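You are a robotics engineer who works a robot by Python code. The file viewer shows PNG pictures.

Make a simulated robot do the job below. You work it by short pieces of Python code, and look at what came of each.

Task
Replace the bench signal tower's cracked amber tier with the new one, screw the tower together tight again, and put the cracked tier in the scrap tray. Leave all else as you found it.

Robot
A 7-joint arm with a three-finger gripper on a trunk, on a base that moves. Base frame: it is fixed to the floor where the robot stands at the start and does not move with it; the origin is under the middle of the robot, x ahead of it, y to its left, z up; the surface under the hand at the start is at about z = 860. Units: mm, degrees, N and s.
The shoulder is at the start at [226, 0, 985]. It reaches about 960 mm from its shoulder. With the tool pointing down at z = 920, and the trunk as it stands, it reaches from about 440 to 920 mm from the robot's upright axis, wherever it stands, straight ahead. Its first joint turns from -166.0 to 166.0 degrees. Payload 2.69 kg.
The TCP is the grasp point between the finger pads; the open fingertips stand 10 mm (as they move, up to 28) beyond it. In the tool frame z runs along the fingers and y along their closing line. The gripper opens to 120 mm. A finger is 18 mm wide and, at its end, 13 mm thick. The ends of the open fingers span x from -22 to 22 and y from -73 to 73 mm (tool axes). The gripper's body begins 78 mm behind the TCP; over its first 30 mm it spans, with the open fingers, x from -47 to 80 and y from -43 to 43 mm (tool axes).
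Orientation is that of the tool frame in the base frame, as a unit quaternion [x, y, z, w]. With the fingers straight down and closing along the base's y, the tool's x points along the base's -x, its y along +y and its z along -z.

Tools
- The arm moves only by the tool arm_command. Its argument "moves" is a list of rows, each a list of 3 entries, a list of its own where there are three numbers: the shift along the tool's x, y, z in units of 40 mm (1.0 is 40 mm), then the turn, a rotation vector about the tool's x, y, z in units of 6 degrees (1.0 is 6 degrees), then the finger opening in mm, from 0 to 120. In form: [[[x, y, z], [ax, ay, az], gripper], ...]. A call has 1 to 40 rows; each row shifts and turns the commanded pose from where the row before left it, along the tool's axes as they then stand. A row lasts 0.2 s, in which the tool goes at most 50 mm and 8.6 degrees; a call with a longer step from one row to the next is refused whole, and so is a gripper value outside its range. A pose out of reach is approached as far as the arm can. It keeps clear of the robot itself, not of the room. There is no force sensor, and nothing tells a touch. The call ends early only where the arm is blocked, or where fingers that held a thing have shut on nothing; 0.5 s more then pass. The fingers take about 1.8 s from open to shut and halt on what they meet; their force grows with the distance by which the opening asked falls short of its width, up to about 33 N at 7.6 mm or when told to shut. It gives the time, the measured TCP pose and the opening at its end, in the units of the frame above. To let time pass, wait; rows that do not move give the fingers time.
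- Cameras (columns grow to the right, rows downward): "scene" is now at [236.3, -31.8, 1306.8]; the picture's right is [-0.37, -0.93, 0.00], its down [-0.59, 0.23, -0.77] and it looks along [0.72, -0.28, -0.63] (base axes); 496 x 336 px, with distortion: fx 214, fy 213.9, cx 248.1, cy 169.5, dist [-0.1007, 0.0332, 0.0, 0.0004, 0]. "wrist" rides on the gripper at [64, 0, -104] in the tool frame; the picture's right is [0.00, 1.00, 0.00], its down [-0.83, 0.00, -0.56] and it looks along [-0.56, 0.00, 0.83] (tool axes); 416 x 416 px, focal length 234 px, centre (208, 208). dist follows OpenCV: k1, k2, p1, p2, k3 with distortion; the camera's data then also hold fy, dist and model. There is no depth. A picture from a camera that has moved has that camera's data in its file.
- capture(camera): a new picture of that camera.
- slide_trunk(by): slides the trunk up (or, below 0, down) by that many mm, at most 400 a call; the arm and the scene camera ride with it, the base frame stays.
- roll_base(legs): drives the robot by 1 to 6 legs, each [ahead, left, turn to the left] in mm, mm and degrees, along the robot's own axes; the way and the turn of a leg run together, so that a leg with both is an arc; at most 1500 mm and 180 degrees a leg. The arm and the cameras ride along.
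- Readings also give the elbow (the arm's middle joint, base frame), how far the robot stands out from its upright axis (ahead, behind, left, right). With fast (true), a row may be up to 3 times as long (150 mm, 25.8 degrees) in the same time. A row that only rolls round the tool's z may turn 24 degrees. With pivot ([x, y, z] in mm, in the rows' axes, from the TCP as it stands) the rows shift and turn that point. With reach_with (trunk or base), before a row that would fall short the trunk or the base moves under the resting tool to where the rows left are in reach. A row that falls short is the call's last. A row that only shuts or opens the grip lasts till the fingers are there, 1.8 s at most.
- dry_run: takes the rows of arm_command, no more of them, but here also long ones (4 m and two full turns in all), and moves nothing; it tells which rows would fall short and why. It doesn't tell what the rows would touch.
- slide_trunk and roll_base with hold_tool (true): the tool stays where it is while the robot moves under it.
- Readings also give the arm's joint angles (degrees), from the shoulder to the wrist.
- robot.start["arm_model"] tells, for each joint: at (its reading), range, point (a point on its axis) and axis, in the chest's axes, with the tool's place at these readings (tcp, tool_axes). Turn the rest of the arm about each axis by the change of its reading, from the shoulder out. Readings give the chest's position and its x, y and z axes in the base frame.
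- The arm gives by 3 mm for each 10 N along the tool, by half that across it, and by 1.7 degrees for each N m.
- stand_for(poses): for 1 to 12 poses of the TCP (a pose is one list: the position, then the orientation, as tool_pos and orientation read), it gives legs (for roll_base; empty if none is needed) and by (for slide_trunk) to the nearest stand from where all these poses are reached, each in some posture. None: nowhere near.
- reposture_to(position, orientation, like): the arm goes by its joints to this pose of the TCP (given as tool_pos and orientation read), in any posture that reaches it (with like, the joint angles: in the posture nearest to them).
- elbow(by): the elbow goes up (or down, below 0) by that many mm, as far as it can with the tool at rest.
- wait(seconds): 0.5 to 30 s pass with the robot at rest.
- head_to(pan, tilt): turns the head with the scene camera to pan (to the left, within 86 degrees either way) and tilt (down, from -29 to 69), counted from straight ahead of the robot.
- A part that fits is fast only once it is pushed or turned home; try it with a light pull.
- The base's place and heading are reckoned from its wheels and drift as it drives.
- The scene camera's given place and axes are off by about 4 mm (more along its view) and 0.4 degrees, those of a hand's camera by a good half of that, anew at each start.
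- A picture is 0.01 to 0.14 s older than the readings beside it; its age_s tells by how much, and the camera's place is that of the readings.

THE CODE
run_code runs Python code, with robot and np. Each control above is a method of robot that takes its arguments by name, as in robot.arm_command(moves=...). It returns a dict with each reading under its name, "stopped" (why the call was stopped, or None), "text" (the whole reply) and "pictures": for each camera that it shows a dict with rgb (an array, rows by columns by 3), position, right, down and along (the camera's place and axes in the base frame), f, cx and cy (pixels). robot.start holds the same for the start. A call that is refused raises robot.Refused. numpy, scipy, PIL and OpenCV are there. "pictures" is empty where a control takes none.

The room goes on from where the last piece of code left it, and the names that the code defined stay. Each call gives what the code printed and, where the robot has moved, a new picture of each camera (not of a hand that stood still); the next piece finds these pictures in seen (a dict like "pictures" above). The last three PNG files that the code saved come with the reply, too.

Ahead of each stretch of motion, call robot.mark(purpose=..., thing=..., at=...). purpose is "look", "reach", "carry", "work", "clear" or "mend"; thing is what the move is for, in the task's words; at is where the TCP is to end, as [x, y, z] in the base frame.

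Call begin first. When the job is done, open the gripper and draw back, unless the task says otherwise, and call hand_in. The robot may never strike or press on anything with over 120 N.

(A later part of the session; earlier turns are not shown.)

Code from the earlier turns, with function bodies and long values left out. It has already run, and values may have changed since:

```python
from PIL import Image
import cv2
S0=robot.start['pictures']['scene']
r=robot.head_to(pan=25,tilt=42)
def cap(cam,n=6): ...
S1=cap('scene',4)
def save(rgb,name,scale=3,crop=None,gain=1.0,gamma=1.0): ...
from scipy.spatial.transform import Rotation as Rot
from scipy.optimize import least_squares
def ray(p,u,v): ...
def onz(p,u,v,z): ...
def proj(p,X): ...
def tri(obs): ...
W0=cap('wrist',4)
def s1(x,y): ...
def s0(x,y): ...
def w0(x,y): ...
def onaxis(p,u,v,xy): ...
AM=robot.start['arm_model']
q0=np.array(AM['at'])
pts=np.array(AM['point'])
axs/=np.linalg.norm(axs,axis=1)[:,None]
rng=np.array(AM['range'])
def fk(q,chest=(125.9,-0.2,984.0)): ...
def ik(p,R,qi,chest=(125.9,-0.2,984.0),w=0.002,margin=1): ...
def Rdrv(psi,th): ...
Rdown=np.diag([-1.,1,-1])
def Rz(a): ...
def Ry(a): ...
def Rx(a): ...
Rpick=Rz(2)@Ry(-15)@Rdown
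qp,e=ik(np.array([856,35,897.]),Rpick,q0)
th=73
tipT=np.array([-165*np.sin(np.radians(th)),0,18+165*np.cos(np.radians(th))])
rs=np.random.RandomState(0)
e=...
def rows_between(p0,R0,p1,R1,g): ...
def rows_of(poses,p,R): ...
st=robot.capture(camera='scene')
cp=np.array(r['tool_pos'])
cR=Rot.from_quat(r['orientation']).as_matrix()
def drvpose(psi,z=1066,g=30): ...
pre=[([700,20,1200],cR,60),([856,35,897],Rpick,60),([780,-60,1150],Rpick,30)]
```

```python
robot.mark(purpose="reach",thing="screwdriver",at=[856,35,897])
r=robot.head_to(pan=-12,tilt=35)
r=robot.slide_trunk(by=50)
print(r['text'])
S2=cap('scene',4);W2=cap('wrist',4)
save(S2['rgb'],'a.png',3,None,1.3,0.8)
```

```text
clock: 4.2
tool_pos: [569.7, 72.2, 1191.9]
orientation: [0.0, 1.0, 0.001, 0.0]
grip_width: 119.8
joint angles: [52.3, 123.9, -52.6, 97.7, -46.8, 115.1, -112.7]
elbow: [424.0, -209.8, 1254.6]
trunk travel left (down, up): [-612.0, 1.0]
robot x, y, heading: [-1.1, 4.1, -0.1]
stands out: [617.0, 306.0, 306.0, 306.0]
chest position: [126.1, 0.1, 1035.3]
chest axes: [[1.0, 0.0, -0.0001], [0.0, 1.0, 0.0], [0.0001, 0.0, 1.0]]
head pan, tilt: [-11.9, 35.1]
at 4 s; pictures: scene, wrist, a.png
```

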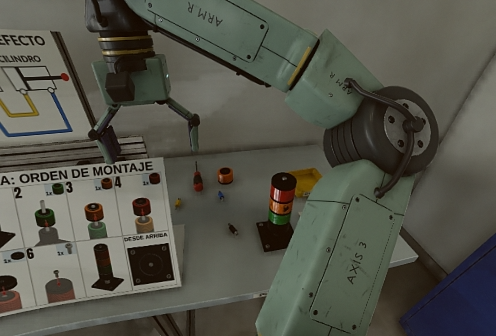

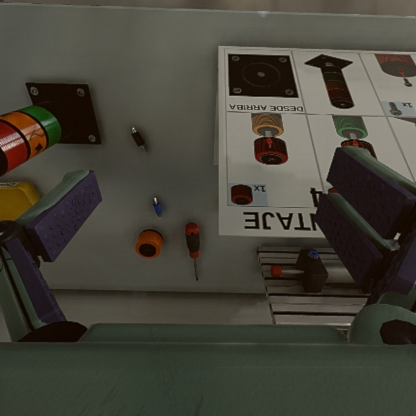

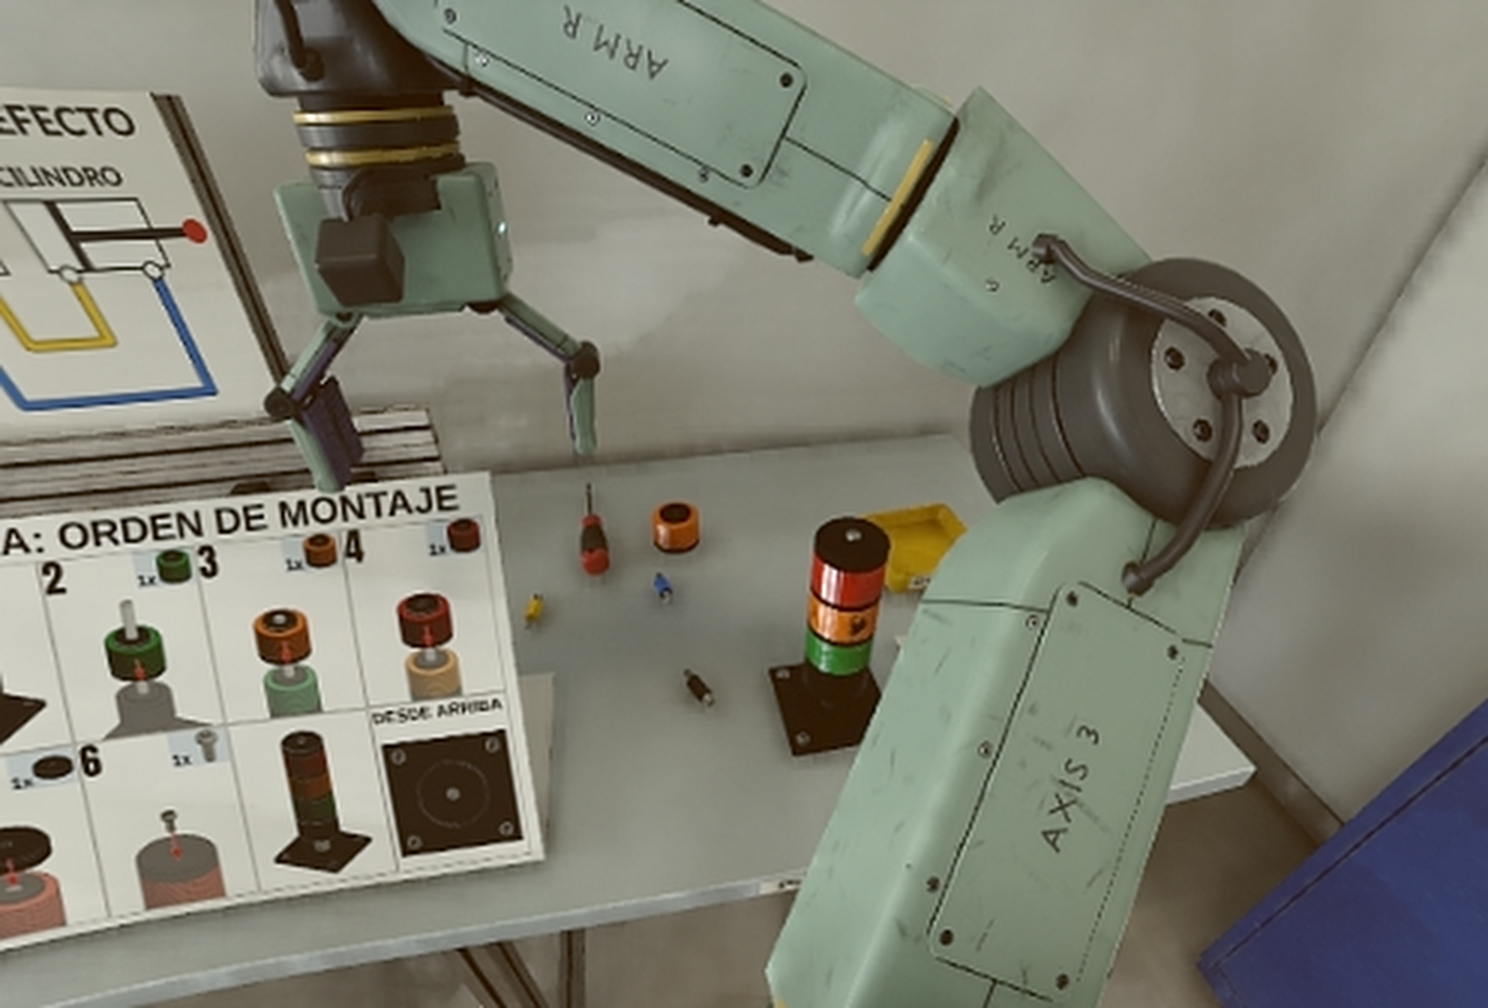

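```python
from scipy.spatial.transform import Slerp
from scipy.ndimage import gaussian_filter1d
class ST: pass
C=ST()
def meas(r): return np.array(r['tool_pos'],float),Rot.from_quat(r['orientation']).as_matrix()
C.p,C.R=meas(r);C.g=120.;C.r=r;C.log=[]
def plan(wps,v=35,w=7,blend=0.0,start=None,wroll=20):
    """wps: list of (p,R,g). straight segments, corners rounded by blend (in rows), eased ends"""
    p,R,g=start or (C.p,C.R,C.g)
    Ps=[p];Rs=[R];Gs=[g];ts=[0]
    for (p1,R1,g1) in wps:
        p1=np.array(p1,float);R1=Rs[-1] if R1 is None else R1;g1=Gs[-1] if g1 is None else g1
        rv=np.degrees(Rot.from_matrix(Rs[-1].T@R1).as_rotvec());dl=np.linalg.norm(p1-Ps[-1])
        ts.append(ts[-1]+max(dl/v,np.linalg.norm(rv)/w,1e-3));Ps.append(p1);Rs.append(R1);Gs.append(g1)
    ts=np.array(ts);Tt=ts[-1];N=2001;tt=np.linspace(0,Tt,N)
    X=np.c_[[np.interp(tt,ts,np.array(Ps)[:,i]) for i in range(3)]].T
    Q=Slerp(ts,Rot.from_matrix(Rs))(np.clip(tt,0,Tt)).as_quat()
    for i in range(1,N):
        if Q[i]@Q[i-1]<0:Q[i]*=-1
    if blend>0:
        s=blend/Tt*N;k=min(N-1,int(4*s)+1)
        def sm(Y):
            Z=np.r_[2*Y[0]-Y[k:0:-1],Y,2*Y[-1]-Y[-2:-k-2:-1]]
            return gaussian_filter1d(Z,s,axis=0,mode='nearest')[k:k+N]
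        X=sm(X);Q=sm(Q)
    n=int(np.ceil(Tt+1.0)) if Tt>0.5 else 1
    wts=np.ones(n)
    if n>=2: wts[0]=wts[-1]=0.5
    u=np.cumsum(wts)/wts.sum();out=[]
    for a in u:
        i=int(round(a*(N-1)));out.append((X[i],Rot.from_quat(Q[i]).as_matrix(),Gs[min(len(Gs)-1,max(1,np.searchsorted(ts,a*Tt-1e-9)))]))
    out[-1]=(Ps[-1],Rs[-1],Gs[-1])
    return out
def segd(a,b,c,d):
    s=np.linspace(0,1,25)[:,None];A=a+(b-a)*s;B=c+(d-c)*s
    return np.min(np.linalg.norm(A[:,None]-B[None],axis=2))
def sim(poses,q=None,ch=None,verbose=1):
    q=np.array(C.r['joint angles']) if q is None else q;ch=np.array(C.r['chest position']) if ch is None else ch
    for i,(p,R,g) in enumerate(poses):
        q,e=ik(p,R,q,ch,margin=0.0);J=fk(q,ch)[2]
        ta,tb=np.array([598,-173,870.]),np.array([598,-173,1060.]);sa,sb=np.array([651,81,1127.]),np.array([651,480,1127.])
        if verbose and (i%verbose==0 or i==len(poses)-1 or e>1): print(i,p.round(0),q.round(0),'e%.1f'%e,'elb',J[3].round(0),'tow %.0f %.0f sheet %.0f'%(segd(J[1],J[3],ta,tb),segd(J[3],J[5],ta,tb),segd(J[3],J[5],sa,sb)))
    return q
def dry(poses):
    st=int(np.ceil(len(poses)/40));ps=poses[::-1][::st][::-1]
    return robot.dry_run(moves=rows_of(ps,C.p,C.R))['text']
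def run(poses,quiet=False):
    for i in range(0,len(poses),40):
        ch=poses[i:i+40]
        r=robot.arm_command(moves=rows_of(ch,C.p,C.R));C.r=r
        C.p,C.R,C.g=np.array(ch[-1][0],float),ch[-1][1],ch[-1][2]
        mp,mR=meas(r);C.log.append((C.p,C.R,mp,mR))
        if r['stopped'] or np.linalg.norm(mp-C.p)>12:
            print('!!',r['text']);C.stop=True;return r
    C.stop=False
    if not quiet: print('t',r['clock'],'pos',mp,'err',mp-C.p,'rot err',np.degrees(Rot.from_matrix(mR@C.R.T).as_rotvec()),'g',r['grip_width'],'q',r['joint angles'],'elb',r['elbow'],'chest',r['chest position'])
    return r
Rpick=Rz(2)@Ry(-15)@Rdown
p1=plan([([595,-40,1170],Rdown,120),([612,-105,1125],Rdown,120)],blend=0.7)
q=sim(p1);print(dry(p1))
p2=plan([([770,-40,1090],Rz(2)@Ry(-10)@Rdown,60),([835,35,975],Rpick,60),([856,35,897],Rpick,60)],blend=1,start=p1[-1]);q=sim(p2,q);print(dry(p1+p2))
```

```text
0 [ 573.   56. 1189.] [  55.  123.  -53.   98.  -47.  115. -115.] e0.0 elb [ 417. -220. 1250.] tow 263 266 sheet 295
1 [ 580.   25. 1183.] [  59.  122.  -53.   99.  -48.  115. -120.] e0.0 elb [ 401. -238. 1244.] tow 272 271 sheet 298
2 [ 588.   -7. 1176.] [  63.  121.  -54.   99.  -50.  115. -124.] e0.0 elb [ 386. -253. 1238.] tow 281 275 sheet 302
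3 [ 595.  -37. 1167.] [  66.  119.  -55.   99.  -51.  115. -129.] e0.0 elb [ 374. -266. 1230.] tow 288 273 sheet 304
4 [ 602.  -65. 1152.] [  69.  117.  -55.  100.  -54.  115. -132.] e0.0 elb [ 366. -280. 1217.] tow 291 265 sheet 303
5 [ 609.  -92. 1134.] [  71.  114.  -57.  100.  -57.  115. -136.] e0.0 elb [ 359. -293. 1201.] tow 293 253 sheet 301
6 [ 612. -105. 1125.] [  72.  113.  -57.  100.  -59.  115. -138.] e0.0 elb [ 356. -298. 1193.] tow 294 247 sheet 301
every row is in reach
0 [ 627.  -99. 1122.] [  70.  113.  -59.   99.  -60.  113. -138.] e0.0 elb [ 366. -294. 1193.] tow 285 239 sheet 293
1 [ 658.  -86. 1115.] [  66.  113.  -61.   97.  -63.  111. -139.] e0.0 elb [ 387. -283. 1192.] tow 268 225 sheet 279
2 [ 689.  -73. 1108.] [  62.  113.  -64.   94.  -67.  109. -140.] e0.0 elb [ 407. -272. 1191.] tow 249 211 sheet 265
3 [ 719.  -61. 1101.] [  58.  113.  -66.   91.  -70.  106. -141.] e0.0 elb [ 426. -260. 1188.] tow 230 197 sheet 253
4 [ 748.  -47. 1091.] [  54.  112.  -69.   88.  -73.  104. -141.] e0.0 elb [ 444. -247. 1184.] tow 211 182 sheet 238
5 [ 771.  -33. 1076.] [  51.  111.  -71.   86.  -75.  101. -141.] e0.0 elb [ 459. -237. 1178.] tow 193 167 sheet 221
6 [ 789.  -17. 1054.] [  49.  110.  -73.   86.  -78.   98. -140.] e0.0 elb [ 472. -229. 1168.] tow 175 149 sheet 199
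7 [ 804.   -1. 1029.] [  46.  108.  -76.   87.  -81.   95. -139.] e0.0 elb [ 484. -222. 1157.] tow 157 131 sheet 176
8 [ 818.   15. 1003.] [  44.  107.  -78.   87.  -83.   92. -137.] e0.0 elb [ 496. -215. 1145.] tow 139 113 sheet 155
9 [831.  27. 976.] [  42.  105.  -80.   87.  -86.   90. -136.] e0.0 elb [ 506. -208. 1132.] tow 122 95 sheet 138
10 [842.  33. 945.] [  41.  102.  -83.   86.  -88.   87. -136.] e0.0 elb [ 513. -205. 1117.] tow 107 76 sheet 129
11 [852.  35. 913.] [  40.  100.  -85.   86.  -91.   85. -136.] e0.0 elb [ 519. -202. 1101.] tow 94 57 sheet 128
12 [856.  35. 897.] [  40.   99.  -86.   85.  -92.   83. -136.] e0.0 elb [ 521. -201. 1092.] tow 88 48 sheet 131
every row is in reach
at 4 s; pictures: scene, wrist
```

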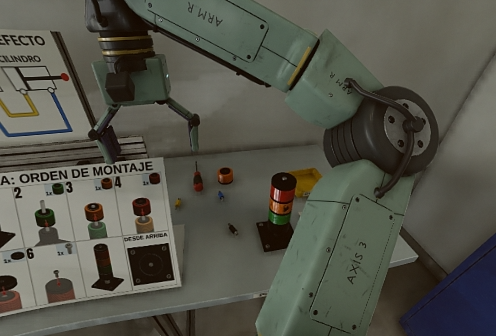

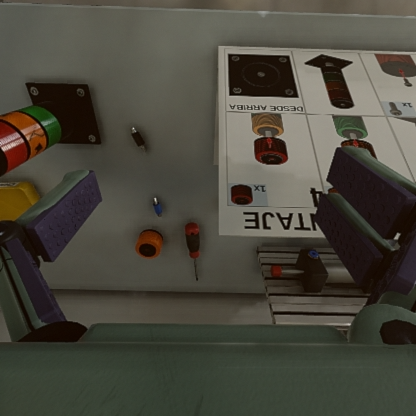

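```python
robot.mark(purpose="reach",thing="screwdriver",at=[856,35,897])
r=run(p1)
def shot(n=3):
    W=cap('wrist',n);S=cap('scene',n)
    for p in (W,S): p['cmd']=(C.p.copy(),C.R.copy());p['meas']=meas(C.r);p['q']=C.r['joint angles']
    return W,S
W3,S3=shot()
save(W3['rgb'][::-1,::-1],'a.png',3,None,1.6,0.8)
u,v=proj(W3,[598,-174,1066]).astype(int);print(u,v)
save(W3['rgb'],'b.png',10,(u-55,v-55,u+55,v+55),1.6,0.7)
```

```text
t 6.0 pos [ 609.4 -104.4 1123.3] err [-2.6  0.6 -1.7] rot err [0.23 0.   0.  ] g 119.8 q [71.6, 112.4, -56.9, 100.8, -58.7, 115.0, -137.0] elb [356.6, -298.9, 1189.7] chest [125.3, 0.6, 1035.0]
108 140
at 6 s; pictures: scene, wrist, a.png, b.png
```

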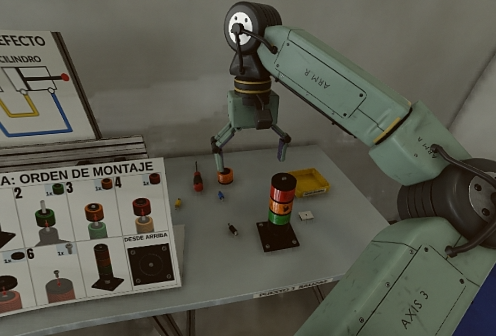

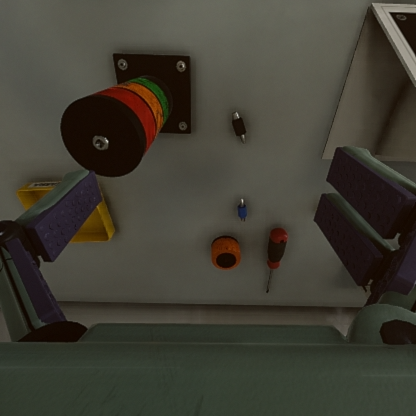

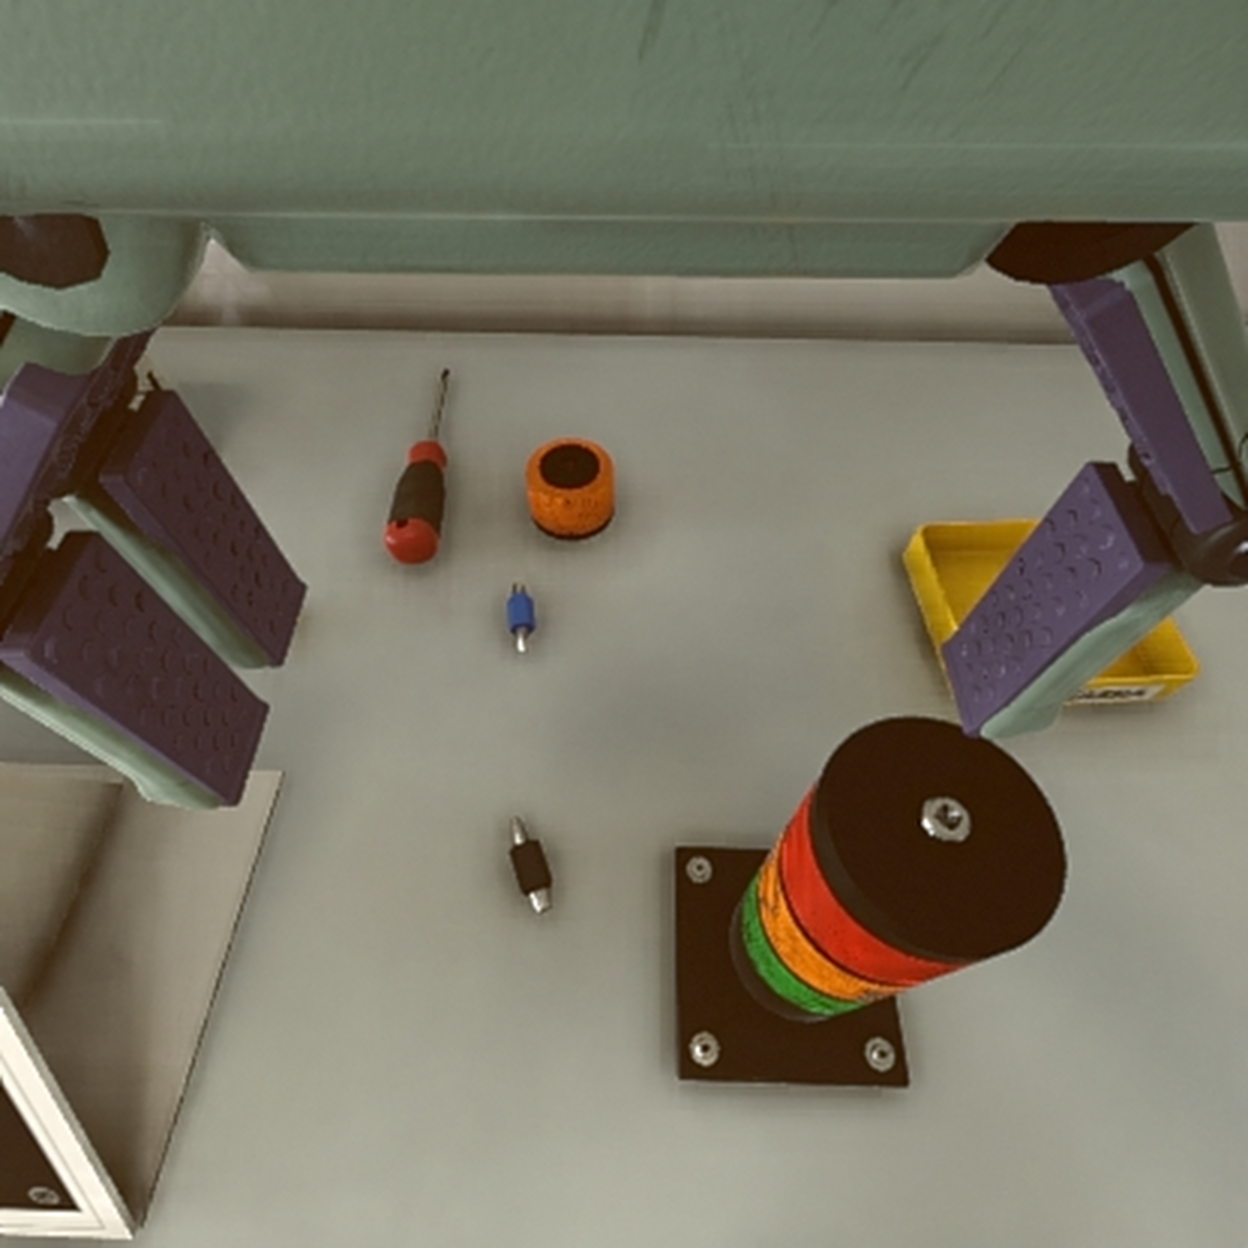

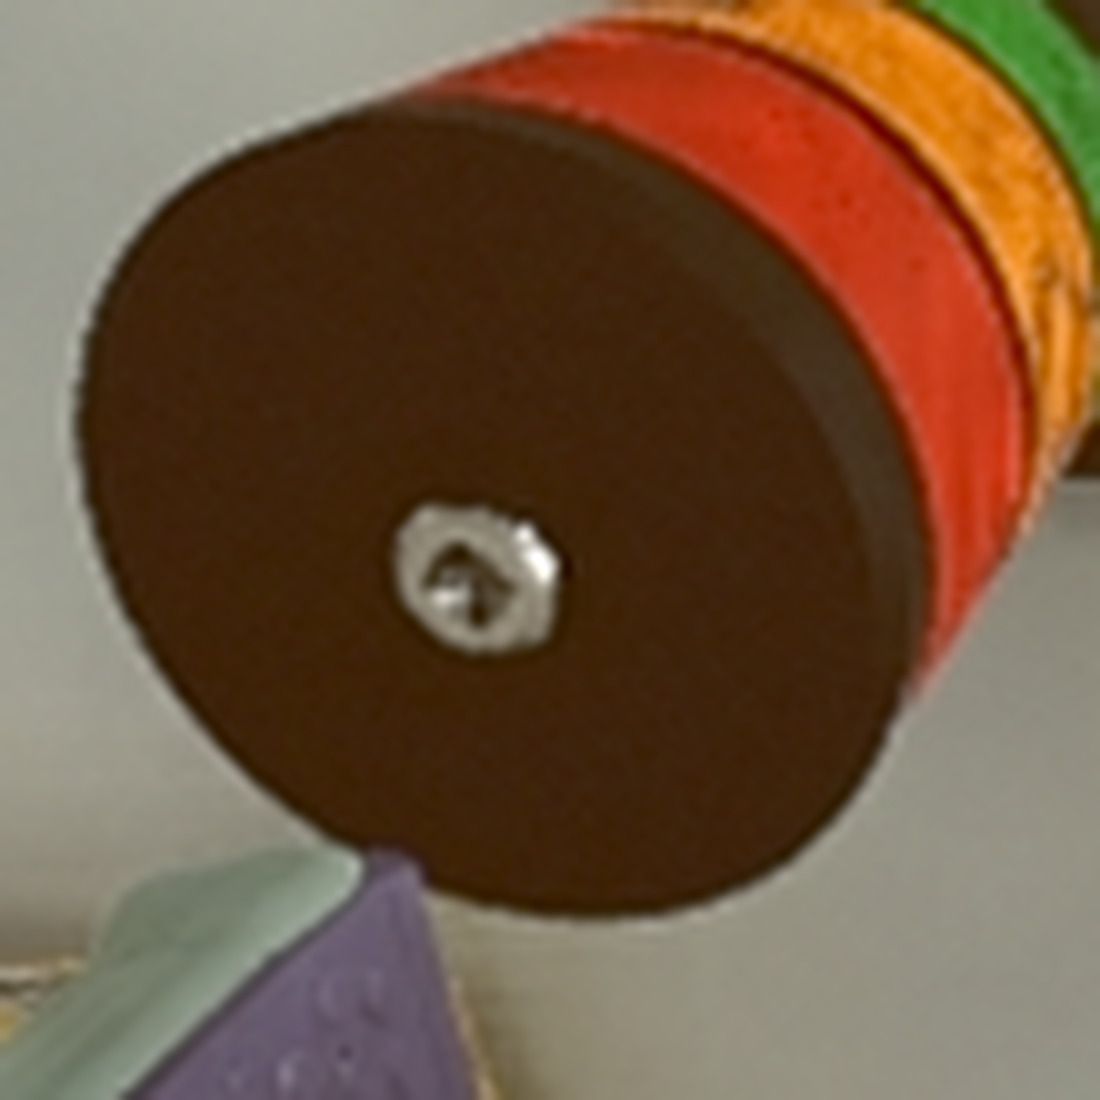

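```python
def rect(p,c,half=8,res=60,ex=(0,-1,0),ey=(-1,0,0),interp=cv2.INTER_LANCZOS4):
    """ortho view on plane through c; picture right=ex, down=ey (default: top view, +x up)"""
    hx,hy=(half,half) if np.isscalar(half) else half
    a=(np.arange(int(2*hx*res))+.5)/res-hx;b=(np.arange(int(2*hy*res))+.5)/res-hy
    A,B=np.meshgrid(a,b)
    X=np.array(c,float)+A.reshape(-1,1)*np.array(ex)+B.reshape(-1,1)*np.array(ey)
    uv=(proj(p,X)-0.5).astype(np.float32).reshape(len(b),len(a),2)
    return cv2.remap(p['rgb'].astype(np.float32),uv[...,0],uv[...,1],interp)
def tone(im,gain=1.6,gamma=0.75): return (np.clip(im*gain/255,0,1)**gamma*255).astype(np.uint8)
def show(ims,name='a.png'):
    Image.fromarray(np.hstack(ims) if isinstance(ims,list) else ims).save(name)
W3=dict(W3,rgb=cap('wrist',8)['rgb'])
X,e=tri([(W3,53+46.8,85+58.6),s1(983,425),s0(956,152)]);print(X,e)
show(tone(rect(W3,X),2,1),'a.png')
save(S3['rgb'],'b.png',8,(180,150,340,265),1.3,0.7)
for p in (W0,W2,W3): print(p['position'],p['right']*100,p['along']*100)
print(W3['meas'])
```

```text
[ 600.52 -177.8  1067.76] [array([3.3, 1. ]), array([2.7, 0.3]), array([-0.6,  0.4])]
[ 505.6   69.9 1246.7] [ -0.21 100.    -0.02] [ 55.65   0.1  -83.08]
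[ 506.    72.2 1296.4] [ -0.35 100.     0.1 ] [ 55.64   0.28 -83.08]
[ 546.2 -105.1 1228.3] [ -0.45 100.     0.15] [ 55.54   0.37 -83.16]
(array([ 609.4, -104.4, 1123.3]), array([[-1.,  0.,  0.],
       [ 0.,  1.,  0.],
       [ 0.,  0., -1.]]))
at 6 s; pictures: a.png, b.png
```

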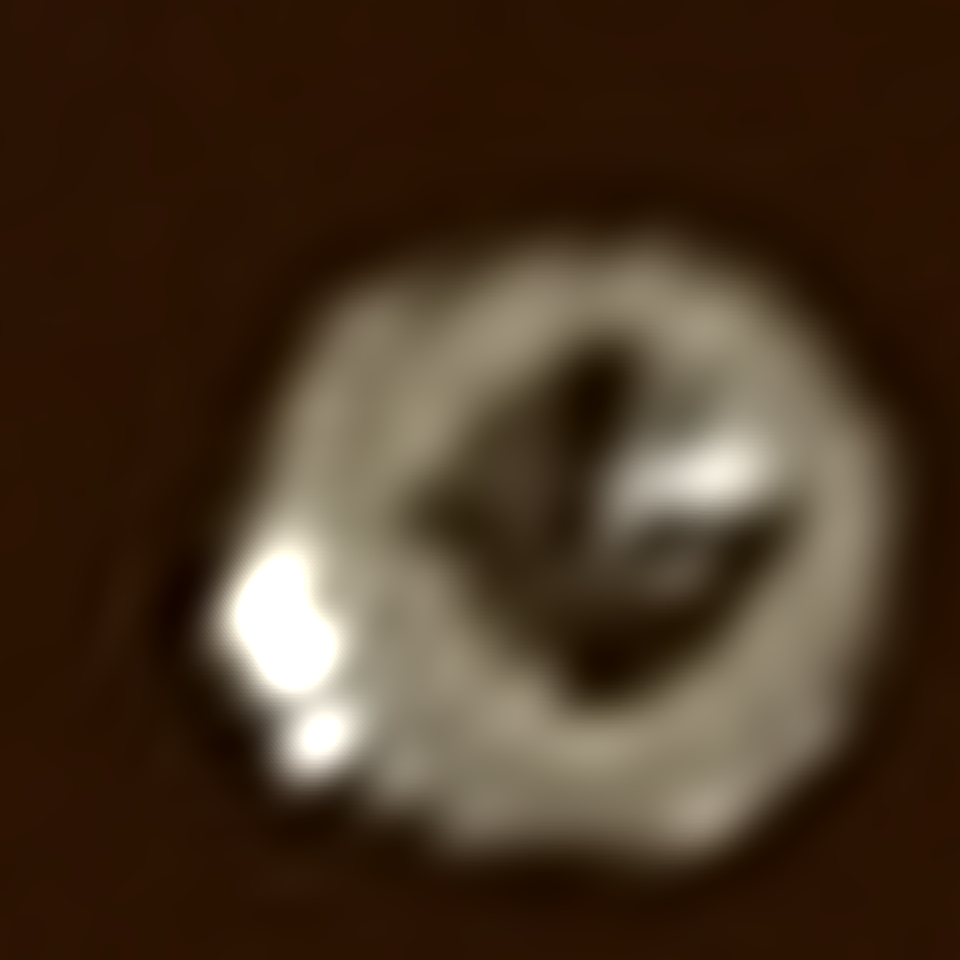

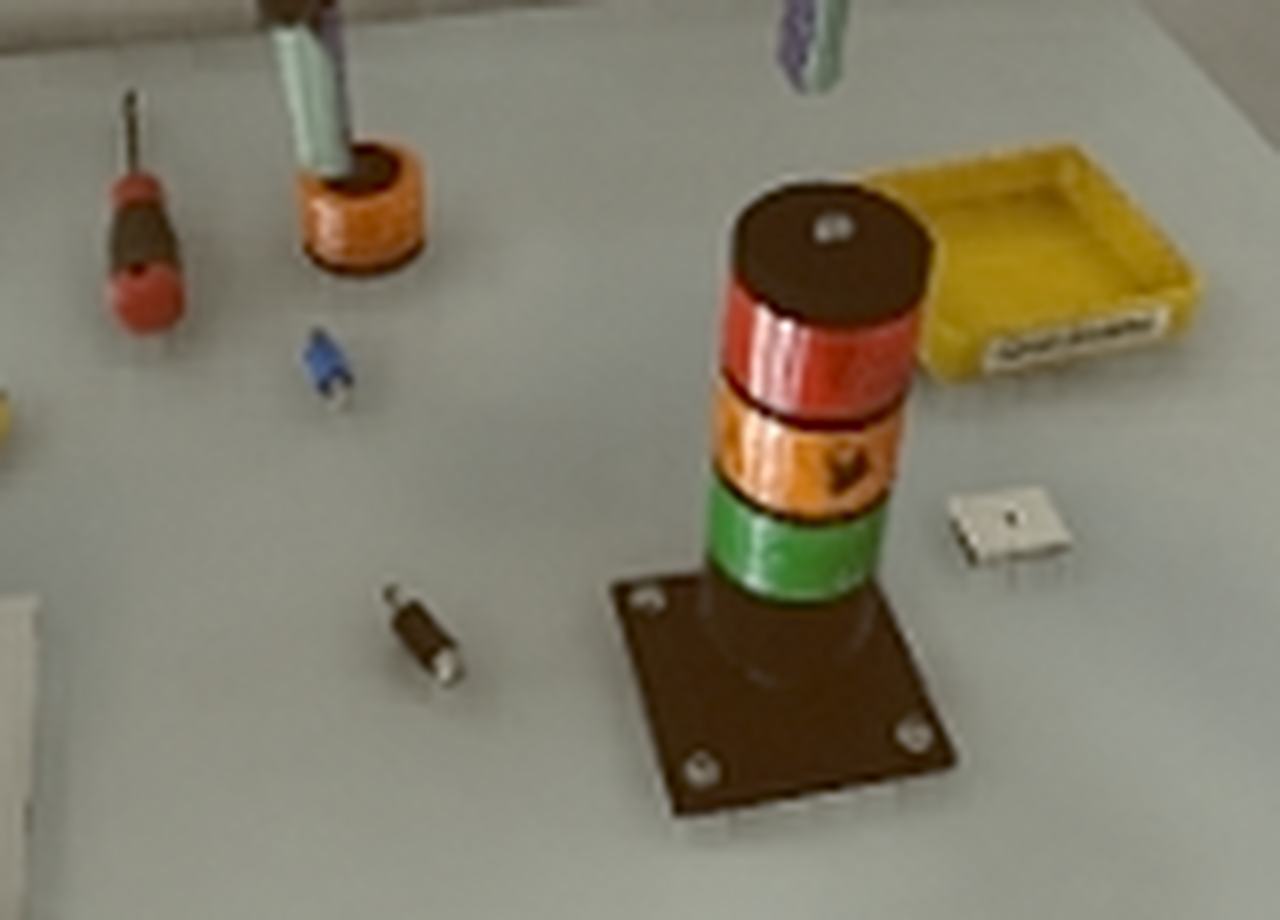

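```python
def swivel(q,by,ch=None):
    ch=np.array(C.r['chest position']) if ch is None else ch
    q=np.array(q,float);p,R,J,A=fk(q,ch);z0=J[3][2]
    for i in range(400):
        a,b,J,A=fk(q,ch)
        if abs(J[3][2]-z0)>=abs(by):break
        M=np.vstack([np.cross(A,a-J).T,A.T*300]);n=np.linalg.svd(M)[2][-1]
        if (fk(q+n*.1,ch)[2][3][2]-J[3][2])*by<0:n=-n
        q2=q+n*0.7
        if np.any((q2>rng[:,1])&(n>0)) or np.any((q2<rng[:,0])&(n<0)):break
        q=ik(p,R,q2,ch,margin=0)[0]
    return q
q=swivel(C.r['joint angles'],200);print(q)
p2=plan([([770,-30,1085],Rz(2)@Ry(-10)@Rdown,60),([835,35,975],Rpick,60),([856,35,897],Rpick,60)],blend=1);qg=sim(p2,q,verbose=2)
def drvpose(psi,z=1066,g=30):
    R=Rdrv(psi,th);return (np.array([599,-178,z])-R@tipT,R,g)
for ps0 in (70,):
    print('carry')
    p3=plan([([850,30,980],Rpick,30),([800,-60,1180],Rz(ps0*.3+180*.7-180)@Ry(20)@Rpick,30),drvpose(ps0,1090)],blend=1,start=p2[-1]);q=sim(p3,qg,verbose=2)
    print('swing')
    q=sim([drvpose(a) for a in range(ps0,-121,-5)],q,verbose=2)
```

```text
[  78.77  123.65  -64.24  100.8   -50.65  104.46 -144.91]
0 [ 627.  -98. 1121.] [  76.  124.  -66.   99.  -52.  103. -145.] e0.0 elb [ 326. -274. 1248.] tow 327 270 sheet 293
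2 [ 686.  -70. 1106.] [  67.  124.  -72.   94.  -57.   98. -145.] e0.0 elb [ 372. -256. 1244.] tow 294 245 sheet 262
4 [ 743.  -42. 1089.] [  58.  123.  -78.   89.  -62.   94. -144.] e0.0 elb [ 415. -234. 1235.] tow 257 220 sheet 236
6 [ 787.  -12. 1054.] [  51.  120.  -83.   87.  -67.   89. -143.] e0.0 elb [ 449. -217. 1218.] tow 222 189 sheet 199
8 [ 818.   17. 1003.] [  45.  116.  -88.   87.  -73.   83. -139.] e0.0 elb [ 477. -204. 1196.] tow 185 155 sheet 156
10 [842.  33. 945.] [  41.  112.  -93.   86.  -78.   78. -137.] e0.0 elb [ 499. -195. 1168.] tow 148 118 sheet 129
12 [856.  35. 897.] [  40.  108.  -97.   85.  -81.   74. -136.] e0.0 elb [ 512. -191. 1144.] tow 122 89 sheet 127
carry
0 [855.  34. 914.] [  40.  109.  -96.   85.  -80.   75. -137.] e0.0 elb [ 509. -191. 1152.] tow 129 98 sheet 128
2 [848.  25. 979.] [  41.  114.  -92.   81.  -75.   82. -139.] e0.0 elb [ 499. -187. 1180.] tow 156 135 sheet 149
4 [ 835.    3. 1041.] [  40.  118.  -89.   73.  -68.   91. -137.] e0.0 elb [ 491. -177. 1204.] tow 180 167 sheet 191
6 [ 820.  -24. 1101.] [  38.  122.  -89.   62.  -63.  102. -134.] e0.0 elb [ 488. -160. 1224.] tow 198 193 sheet 232
8 [ 804.  -50. 1156.] [  34.  124.  -89.   47.  -60.  114. -132.] e0.0 elb [ 493. -136. 1237.] tow 209 209 sheet 256
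9 [ 793.  -62. 1175.] [  37.  124.  -87.   47.  -58.  115. -127.] e11.9 elb [ 485. -149. 1238.] tow 212 212 sheet 273
10 [ 781.  -72. 1186.] [  41.  124.  -85.   49.  -54.  115. -122.] e17.2 elb [ 473. -166. 1239.] tow 218 217 sheet 293
11 [ 767.  -81. 1193.] [  44.  124.  -84.   49.  -48.  115. -118.] e16.2 elb [ 462. -181. 1240.] tow 225 223 sheet 312
12 [ 753.  -90. 1198.] [  48.  124.  -83.   50.  -43.  115. -113.] e12.6 elb [ 451. -195. 1240.] tow 233 229 sheet 330
13 [ 739.  -99. 1204.] [  51.  124.  -83.   50.  -37.  115. -109.] e7.5 elb [ 439. -207. 1240.] tow 241 236 sheet 348
14 [ 726. -108. 1209.] [  54.  124.  -83.   50.  -32.  115. -105.] e1.2 elb [ 427. -218. 1240.] tow 250 244 sheet 366
16 [ 698. -126. 1220.] [ 64. 122. -79.  57. -23. 111. -95.] e0.0 elb [ 388. -255. 1233.] tow 278 265 sheet 408
18 [ 670. -145. 1231.] [ 74. 120. -76.  64. -15. 105. -86.] e0.0 elb [ 341. -286. 1223.] tow 311 290 sheet 449
20 [ 642. -163. 1241.] [ 84. 118. -73.  72.  -7.  98. -79.] e0.0 elb [ 290. -309. 1211.] tow 344 315 sheet 486
22 [ 614. -181. 1252.] [ 94. 115. -71.  79.  -1.  91. -72.] e0.0 elb [ 235. -322. 1199.] tow 373 339 sheet 519
24 [ 593. -194. 1260.] [102. 114. -70.  85.   3.  86. -67.] e0.0 elb [ 192. -325. 1190.] tow 390 356 sheet 540
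swing
0 [ 593. -194. 1236.] [103. 112. -71.  88.   2.  84. -69.] e0.0 elb [ 186. -329. 1179.] tow 392 343 sheet 534
2 [ 590. -193. 1236.] [110. 113. -69.  96.   2.  74. -66.] e0.0 elb [ 143. -317. 1187.] tow 404 347 sheet 531
4 [ 588. -191. 1236.] [118. 115. -67. 103.   2.  63. -64.] e0.0 elb [ 104. -299. 1198.] tow 411 347 sheet 522
6 [ 586. -189. 1236.] [125. 117. -64. 110.   3.  53. -60.] e0.0 elb [  69. -274. 1212.] tow 411 346 sheet 510
8 [ 584. -187. 1236.] [133. 120. -61. 117.   3.  43. -56.] e0.0 elb [  40. -242. 1229.] tow 411 346 sheet 495
10 [ 583. -184. 1236.] [141. 123. -56. 123.   4.  33. -51.] e0.0 elb [  18. -204. 1250.] tow 411 345 sheet 476
12 [ 582. -181. 1236.] [146. 124. -50. 129.  -9.  24. -32.] e0.0 elb [   4. -182. 1255.] tow 411 345 sheet 455
14 [ 582. -178. 1236.] [148. 124. -44. 133. -41.  20.   7.] e0.0 elb [  -2. -172. 1258.] tow 411 344 sheet 431
16 [ 582. -175. 1236.] [146. 124. -38. 137. -74.  27.  46.] e0.0 elb [   4. -177. 1259.] tow 411 343 sheet 404
18 [ 583. -172. 1236.] [138. 124. -34. 138. -90.  44.  68.] e0.0 elb [  29. -203. 1261.] tow 411 343 sheet 375
20 [ 584. -169. 1236.] [124. 124. -34. 138. -98.  66.  80.] e0.0 elb [  83. -244. 1261.] tow 411 342 sheet 345
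22 [ 586. -167. 1236.] [ 108.  124.  -37.  137. -103.   88.   87.] e0.0 elb [ 159. -275. 1260.] tow 404 342 sheet 314
24 [ 588. -165. 1236.] [  93.  124.  -43.  134. -107.  108.   92.] e0.0 elb [ 235. -284. 1258.] tow 379 330 sheet 283
25 [ 589. -164. 1236.] [  87.  124.  -46.  132. -109.  115.   95.] e2.0 elb [ 265. -283. 1257.] tow 365 320 sheet 269
26 [ 590. -163. 1236.] [  88.  124.  -47.  131. -110.  115.   96.] e21.8 elb [ 262. -283. 1256.] tow 366 314 sheet 264
27 [ 592. -162. 1236.] [  88.  124.  -49.  131. -111.  115.   97.] e41.7 elb [ 260. -284. 1256.] tow 367 308 sheet 259
28 [ 593. -162. 1236.] [  89.  124.  -50.  130. -111.  115.   98.] e61.4 elb [ 259. -285. 1255.] tow 367 302 sheet 255
29 [ 595. -161. 1236.] [  89.  124.  -52.  129. -112.  115.  100.] e81.1 elb [ 257. -285. 1254.] tow 368 296 sheet 252
30 [ 596. -161. 1236.] [  89.  124.  -53.  128. -112.  115.  101.] e100.7 elb [ 257. -286. 1254.] tow 368 289 sheet 249
31 [ 597. -161. 1236.] [  90.  124.  -55.  127. -112.  115.  103.] e120.1 elb [ 256. -286. 1253.] tow 368 282 sheet 247
32 [ 599. -161. 1236.] [  90.  124.  -57.  126. -112.  115.  104.] e139.4 elb [ 257. -287. 1252.] tow 368 275 sheet 245
33 [ 601. -161. 1236.] [  89.  124.  -58.  124. -112.  115.  106.] e158.5 elb [ 258. -287. 1252.] tow 367 268 sheet 244
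34 [ 602. -161. 1236.] [  89.  124.  -60.  123. -112.  115.  108.] e177.3 elb [ 261. -288. 1251.] tow 366 261 sheet 243
35 [ 603. -161. 1236.] [  88.  124.  -62.  121. -111.  115.  111.] e195.9 elb [ 264. -288. 1250.] tow 364 253 sheet 242
36 [ 605. -162. 1236.] [  88.  124.  -65.  119. -110.  115.  113.] e214.0 elb [ 269. -288. 1249.] tow 361 244 sheet 242
37 [ 606. -162. 1236.] [  86.  124.  -67.  117. -109.  115.  117.] e231.6 elb [ 277. -287. 1248.] tow 357 235 sheet 241
38 [ 608. -163. 1236.] [  84.  124.  -70.  114. -107.  115.  121.] e248.5 elb [ 287. -286. 1246.] tow 351 226 sheet 241
at 6 s; pictures: none, as the robot has not moved
```

```python
TW=np.array([599.,-178.]);TOP=1068
def dcyl(X):
    dr=np.maximum(np.linalg.norm(X[:,:2]-TW,axis=1)-29,0);dz=np.maximum(X[:,2]-TOP,0);return np.hypot(dr,dz)
def dsheet(X):
    a=np.array([500,876.]);b=np.array([651,1127.]);Y=X[:,[0,2]];t=np.clip((Y-a)@(b-a)/((b-a)@(b-a)),0,1)
    d=np.linalg.norm(Y-a-t[:,None]*(b-a),axis=1);return np.hypot(d,np.maximum(81-X[:,1],0))
def clear(q,ch):
    p,R,J,A=fk(q,ch);s=np.linspace(0,1,20)[:,None]
    parts=[(J[1]+A[2]*360*s,60),(J[3][None],80),(J[5]-A[4]*360*s,55),(J[5][None],65),(J[5]+R[:,2]*150*s,52),((p+R@[64,0,-110])[None],35)]
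    return min(dcyl(X).min()-r for X,r in parts),min(dsheet(X).min()-r for X,r in parts)
def sim(poses,q=None,ch=None,verbose=1):
    q=np.array(C.r['joint angles']) if q is None else q;ch=np.array(C.r['chest position']) if ch is None else ch
    m=[1e9,1e9];em=0
    for i,(p,R,g) in enumerate(poses):
        q,e=ik(p,R,q,ch,margin=0.0);J=fk(q,ch)[2];c=clear(q,ch);m=np.minimum(m,c);em=max(em,e)
        if (verbose and i%verbose==0) or i==len(poses)-1: print(i,np.round(p,0),q.round(0),'e%.1f'%e,'elb',J[3].round(0),'tow %.0f sheet %.0f'%c)
    print('   min clear',m,'max err %.1f'%em)
    return q
pa=plan([([770,-30,1085],Rz(2)@Ry(-10)@Rdown,60),([825,34,1005],Rpick,60)],blend=1)
pb=plan([([856,35,897],Rpick,60)],start=pa[-1])
q=sim(pa,verbose=3);q=swivel(q,200);print(q);q=sim(pb,q,verbose=0)
print('twice')
q=swivel(C.r['joint angles'],200)
q=sim(pa,q,verbose=0);q=swivel(q,200);print(q);q=sim(pb,q,verbose=0)
```

```text
0 [ 626.  -98. 1121.] [  69.  113.  -58.   99.  -61.  114. -138.] e0.0 elb [ 367. -293. 1191.] tow 97 sheet 146
3 [ 713.  -57. 1099.] [  58.  112.  -66.   92.  -69.  107. -139.] e0.0 elb [ 426. -260. 1186.] tow 121 sheet 106
6 [ 785.  -11. 1060.] [  48.  110.  -72.   86.  -78.   99. -139.] e0.0 elb [ 473. -226. 1170.] tow 67 sheet 76
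9 [ 825.   34. 1005.] [  42.  107.  -78.   86.  -84.   92. -136.] e0.0 elb [ 503. -203. 1145.] tow 24 sheet 68
   min clear [24.1 64.2] max err 0.0
[  42.85  123.98  -96.63   86.    -65.11   75.05 -140.36]
4 [856.  35. 897.] [  38.  115. -105.   85.  -73.   67. -138.] e0.0 elb [ 505. -176. 1181.] tow 50 sheet 76
   min clear [49.99 75.64] max err 0.0
twice
9 [ 825.   34. 1005.] [  43.  117.  -89.   86.  -73.   82. -138.] e0.0 elb [ 484. -194. 1198.] tow 76 sheet 68
   min clear [76.33 64.2 ] max err 0.0
[  42.86  123.91  -96.56   86.    -65.18   75.11 -140.33]
4 [856.  35. 897.] [  38.  115. -105.   85.  -73.   67. -138.] e0.0 elb [ 505. -176. 1180.] tow 50 sheet 76
   min clear [49.69 75.67] max err 0.0
at 6 s; pictures: none, as the robot has not moved
```

```python
pa=plan([([765,-30,1090],Rz(2)@Ry(-10)@Rdown,56),([814,30,1025],Rpick,56)],blend=1)
sim(pa,verbose=0)
r=run(pa)
r=robot.elbow(by=85);C.r=r;print(r['text'])
W4,S4=shot()
save(W4['rgb'][::-1,::-1],'a.png',3,None,1.6,0.8)
save(S4['rgb'],'b.png',3,None,1.3,0.8)
```

```text
8 [ 814.   30. 1025.] [  43.  108.  -76.   87.  -83.   93. -136.] e0.0 elb [ 496. -207. 1155.] tow 37 sheet 57
   min clear [37.22 56.54] max err 0.0
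t 8.2 pos [ 812.8   29.4 1028.2] err [-1.2 -0.6  3.2] rot err [-0.36 -0.18 -0.08] g 56.0 q [43.3, 108.2, -75.9, 87.0, -83.0, 93.9, -135.5] elb [496.3, -209.4, 1155.4] chest [125.2, 0.6, 1035.0]
clock: 9.3
tool_pos: [813.2, 29.5, 1028.3]
orientation: [-0.018, 0.991, 0.0, 0.132]
grip_width: 56.0
joint angles: [45.2, 123.9, -91.8, 87.0, -66.0, 78.7, -139.7]
elbow: [460.9, -187.3, 1234.7]
trunk travel left (down, up): [-612.0, 1.0]
robot x, y, heading: [-1.1, 4.1, -0.1]
stands out: [841.0, 306.0, 306.0, 306.0]
chest position: [125.4, 0.6, 1034.7]
chest axes: [[1.0, 0.0, -0.0001], [0.0, 1.0, 0.0], [0.0001, 0.0, 1.0]]
head pan, tilt: [-11.9, 35.1]
at 9 s; pictures: scene, wrist, a.png, b.png
```

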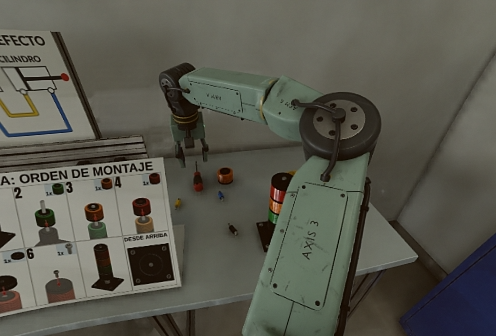

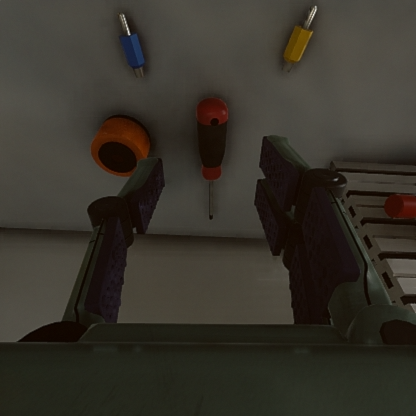

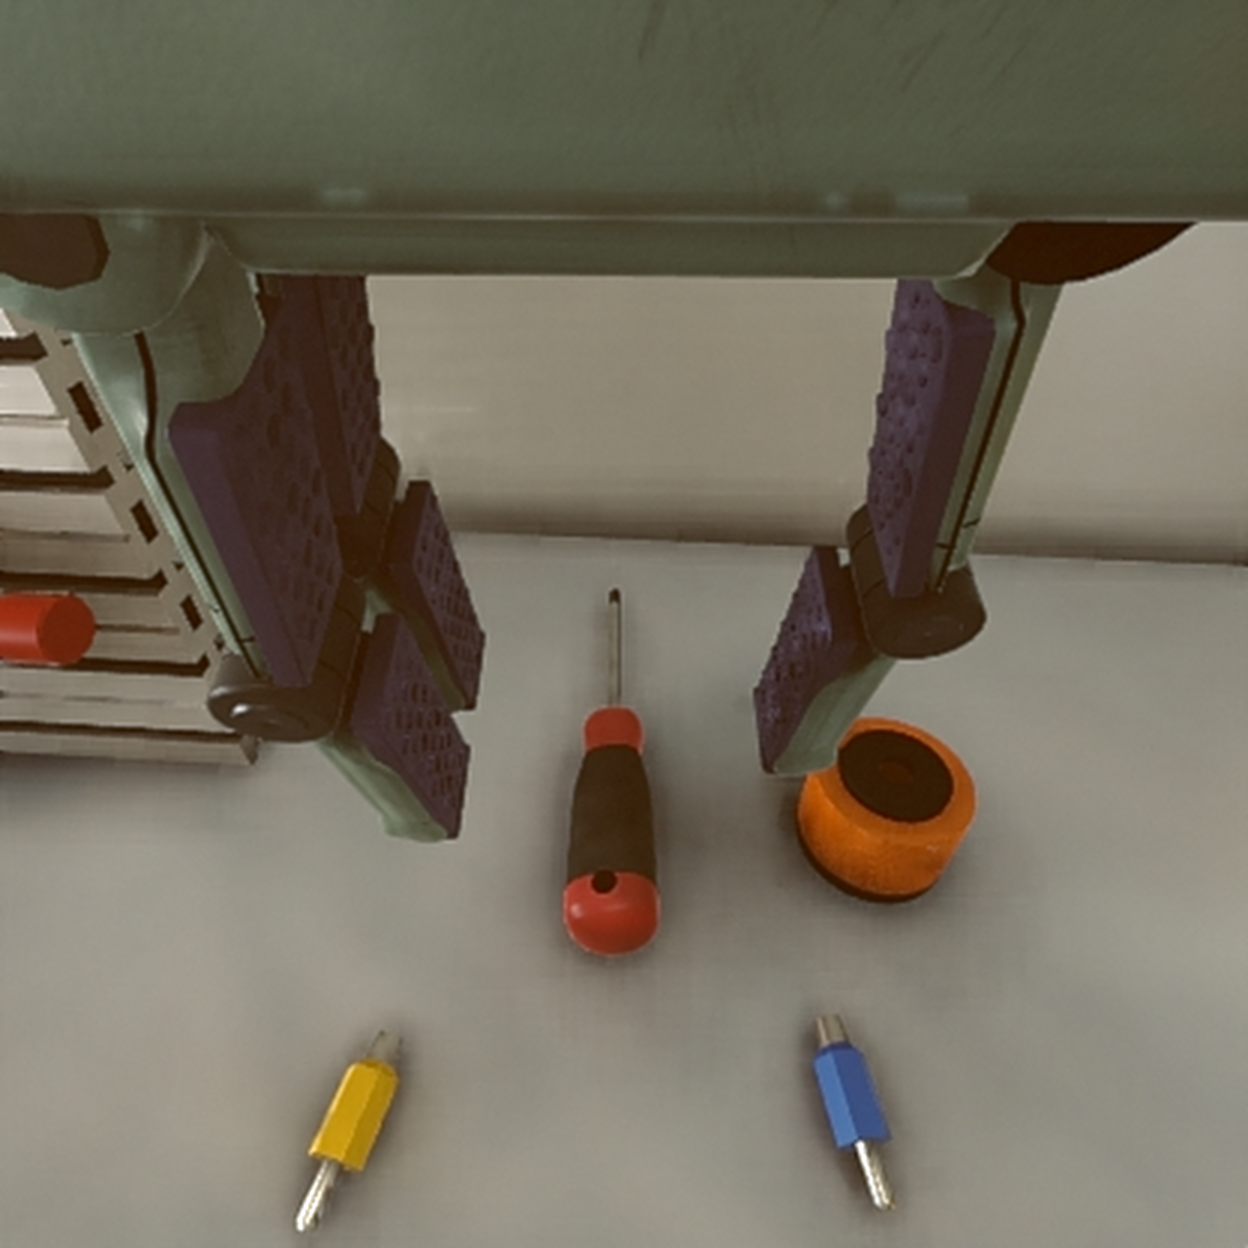

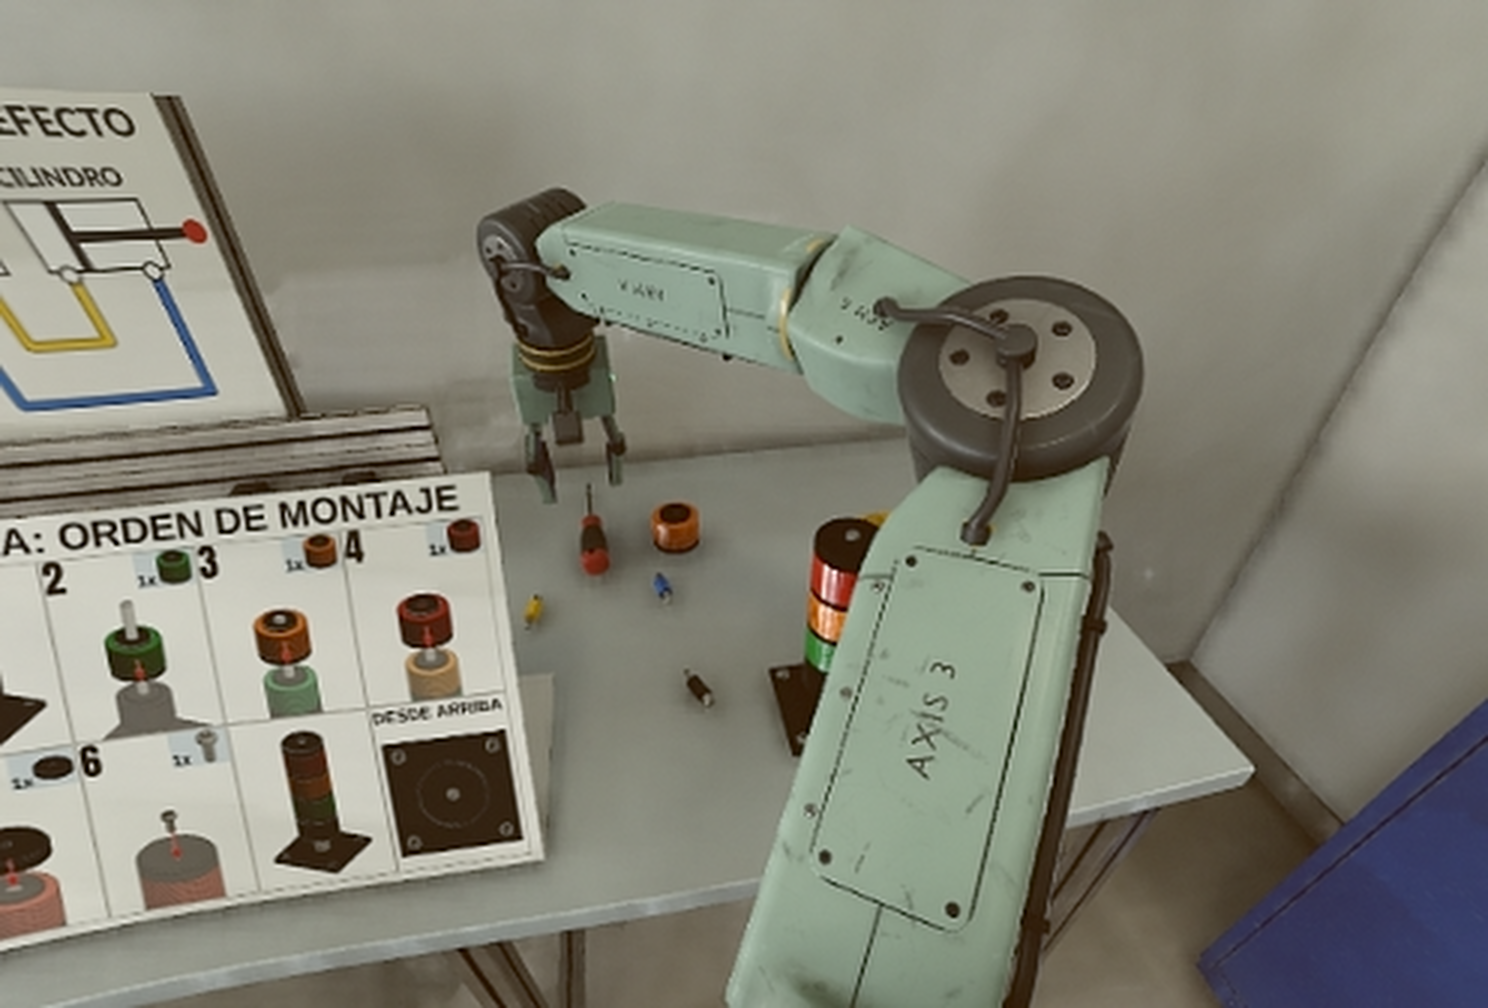

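```python
ims=[tone(rect(p,(890,10,875),(125,160),2.2*1.0),2.0 if p is W4 else 1.6,0.7) for p in (W0,W2,W3,W4)]
ims=[tone(rect(p,(890,10,875),(125,160),3),2.2 if p is W4 else 1.6,0.7) for p in (W0,W2,W3,W4)]
show(ims[:2],'a.png');show(ims[2:],'b.png')
for W in (W3,W4): print(W['meas'][0],fk(W['q'],(125.6,0.4,1035))[0],W['position'],W['meas'][1].T@(W['position']-W['meas'][0]))
```

```text
[ 609.4 -104.4 1123.3] [ 609.56 -103.3  1124.02] [ 546.2 -105.1 1228.3] [  63.2    -0.28 -105.  ]
[ 813.2   29.5 1028.3] [ 812.77   29.4  1028.49] [ 726.    26.8 1112.6] [  62.14    0.01 -104.19]
at 9 s; pictures: a.png, b.png
```

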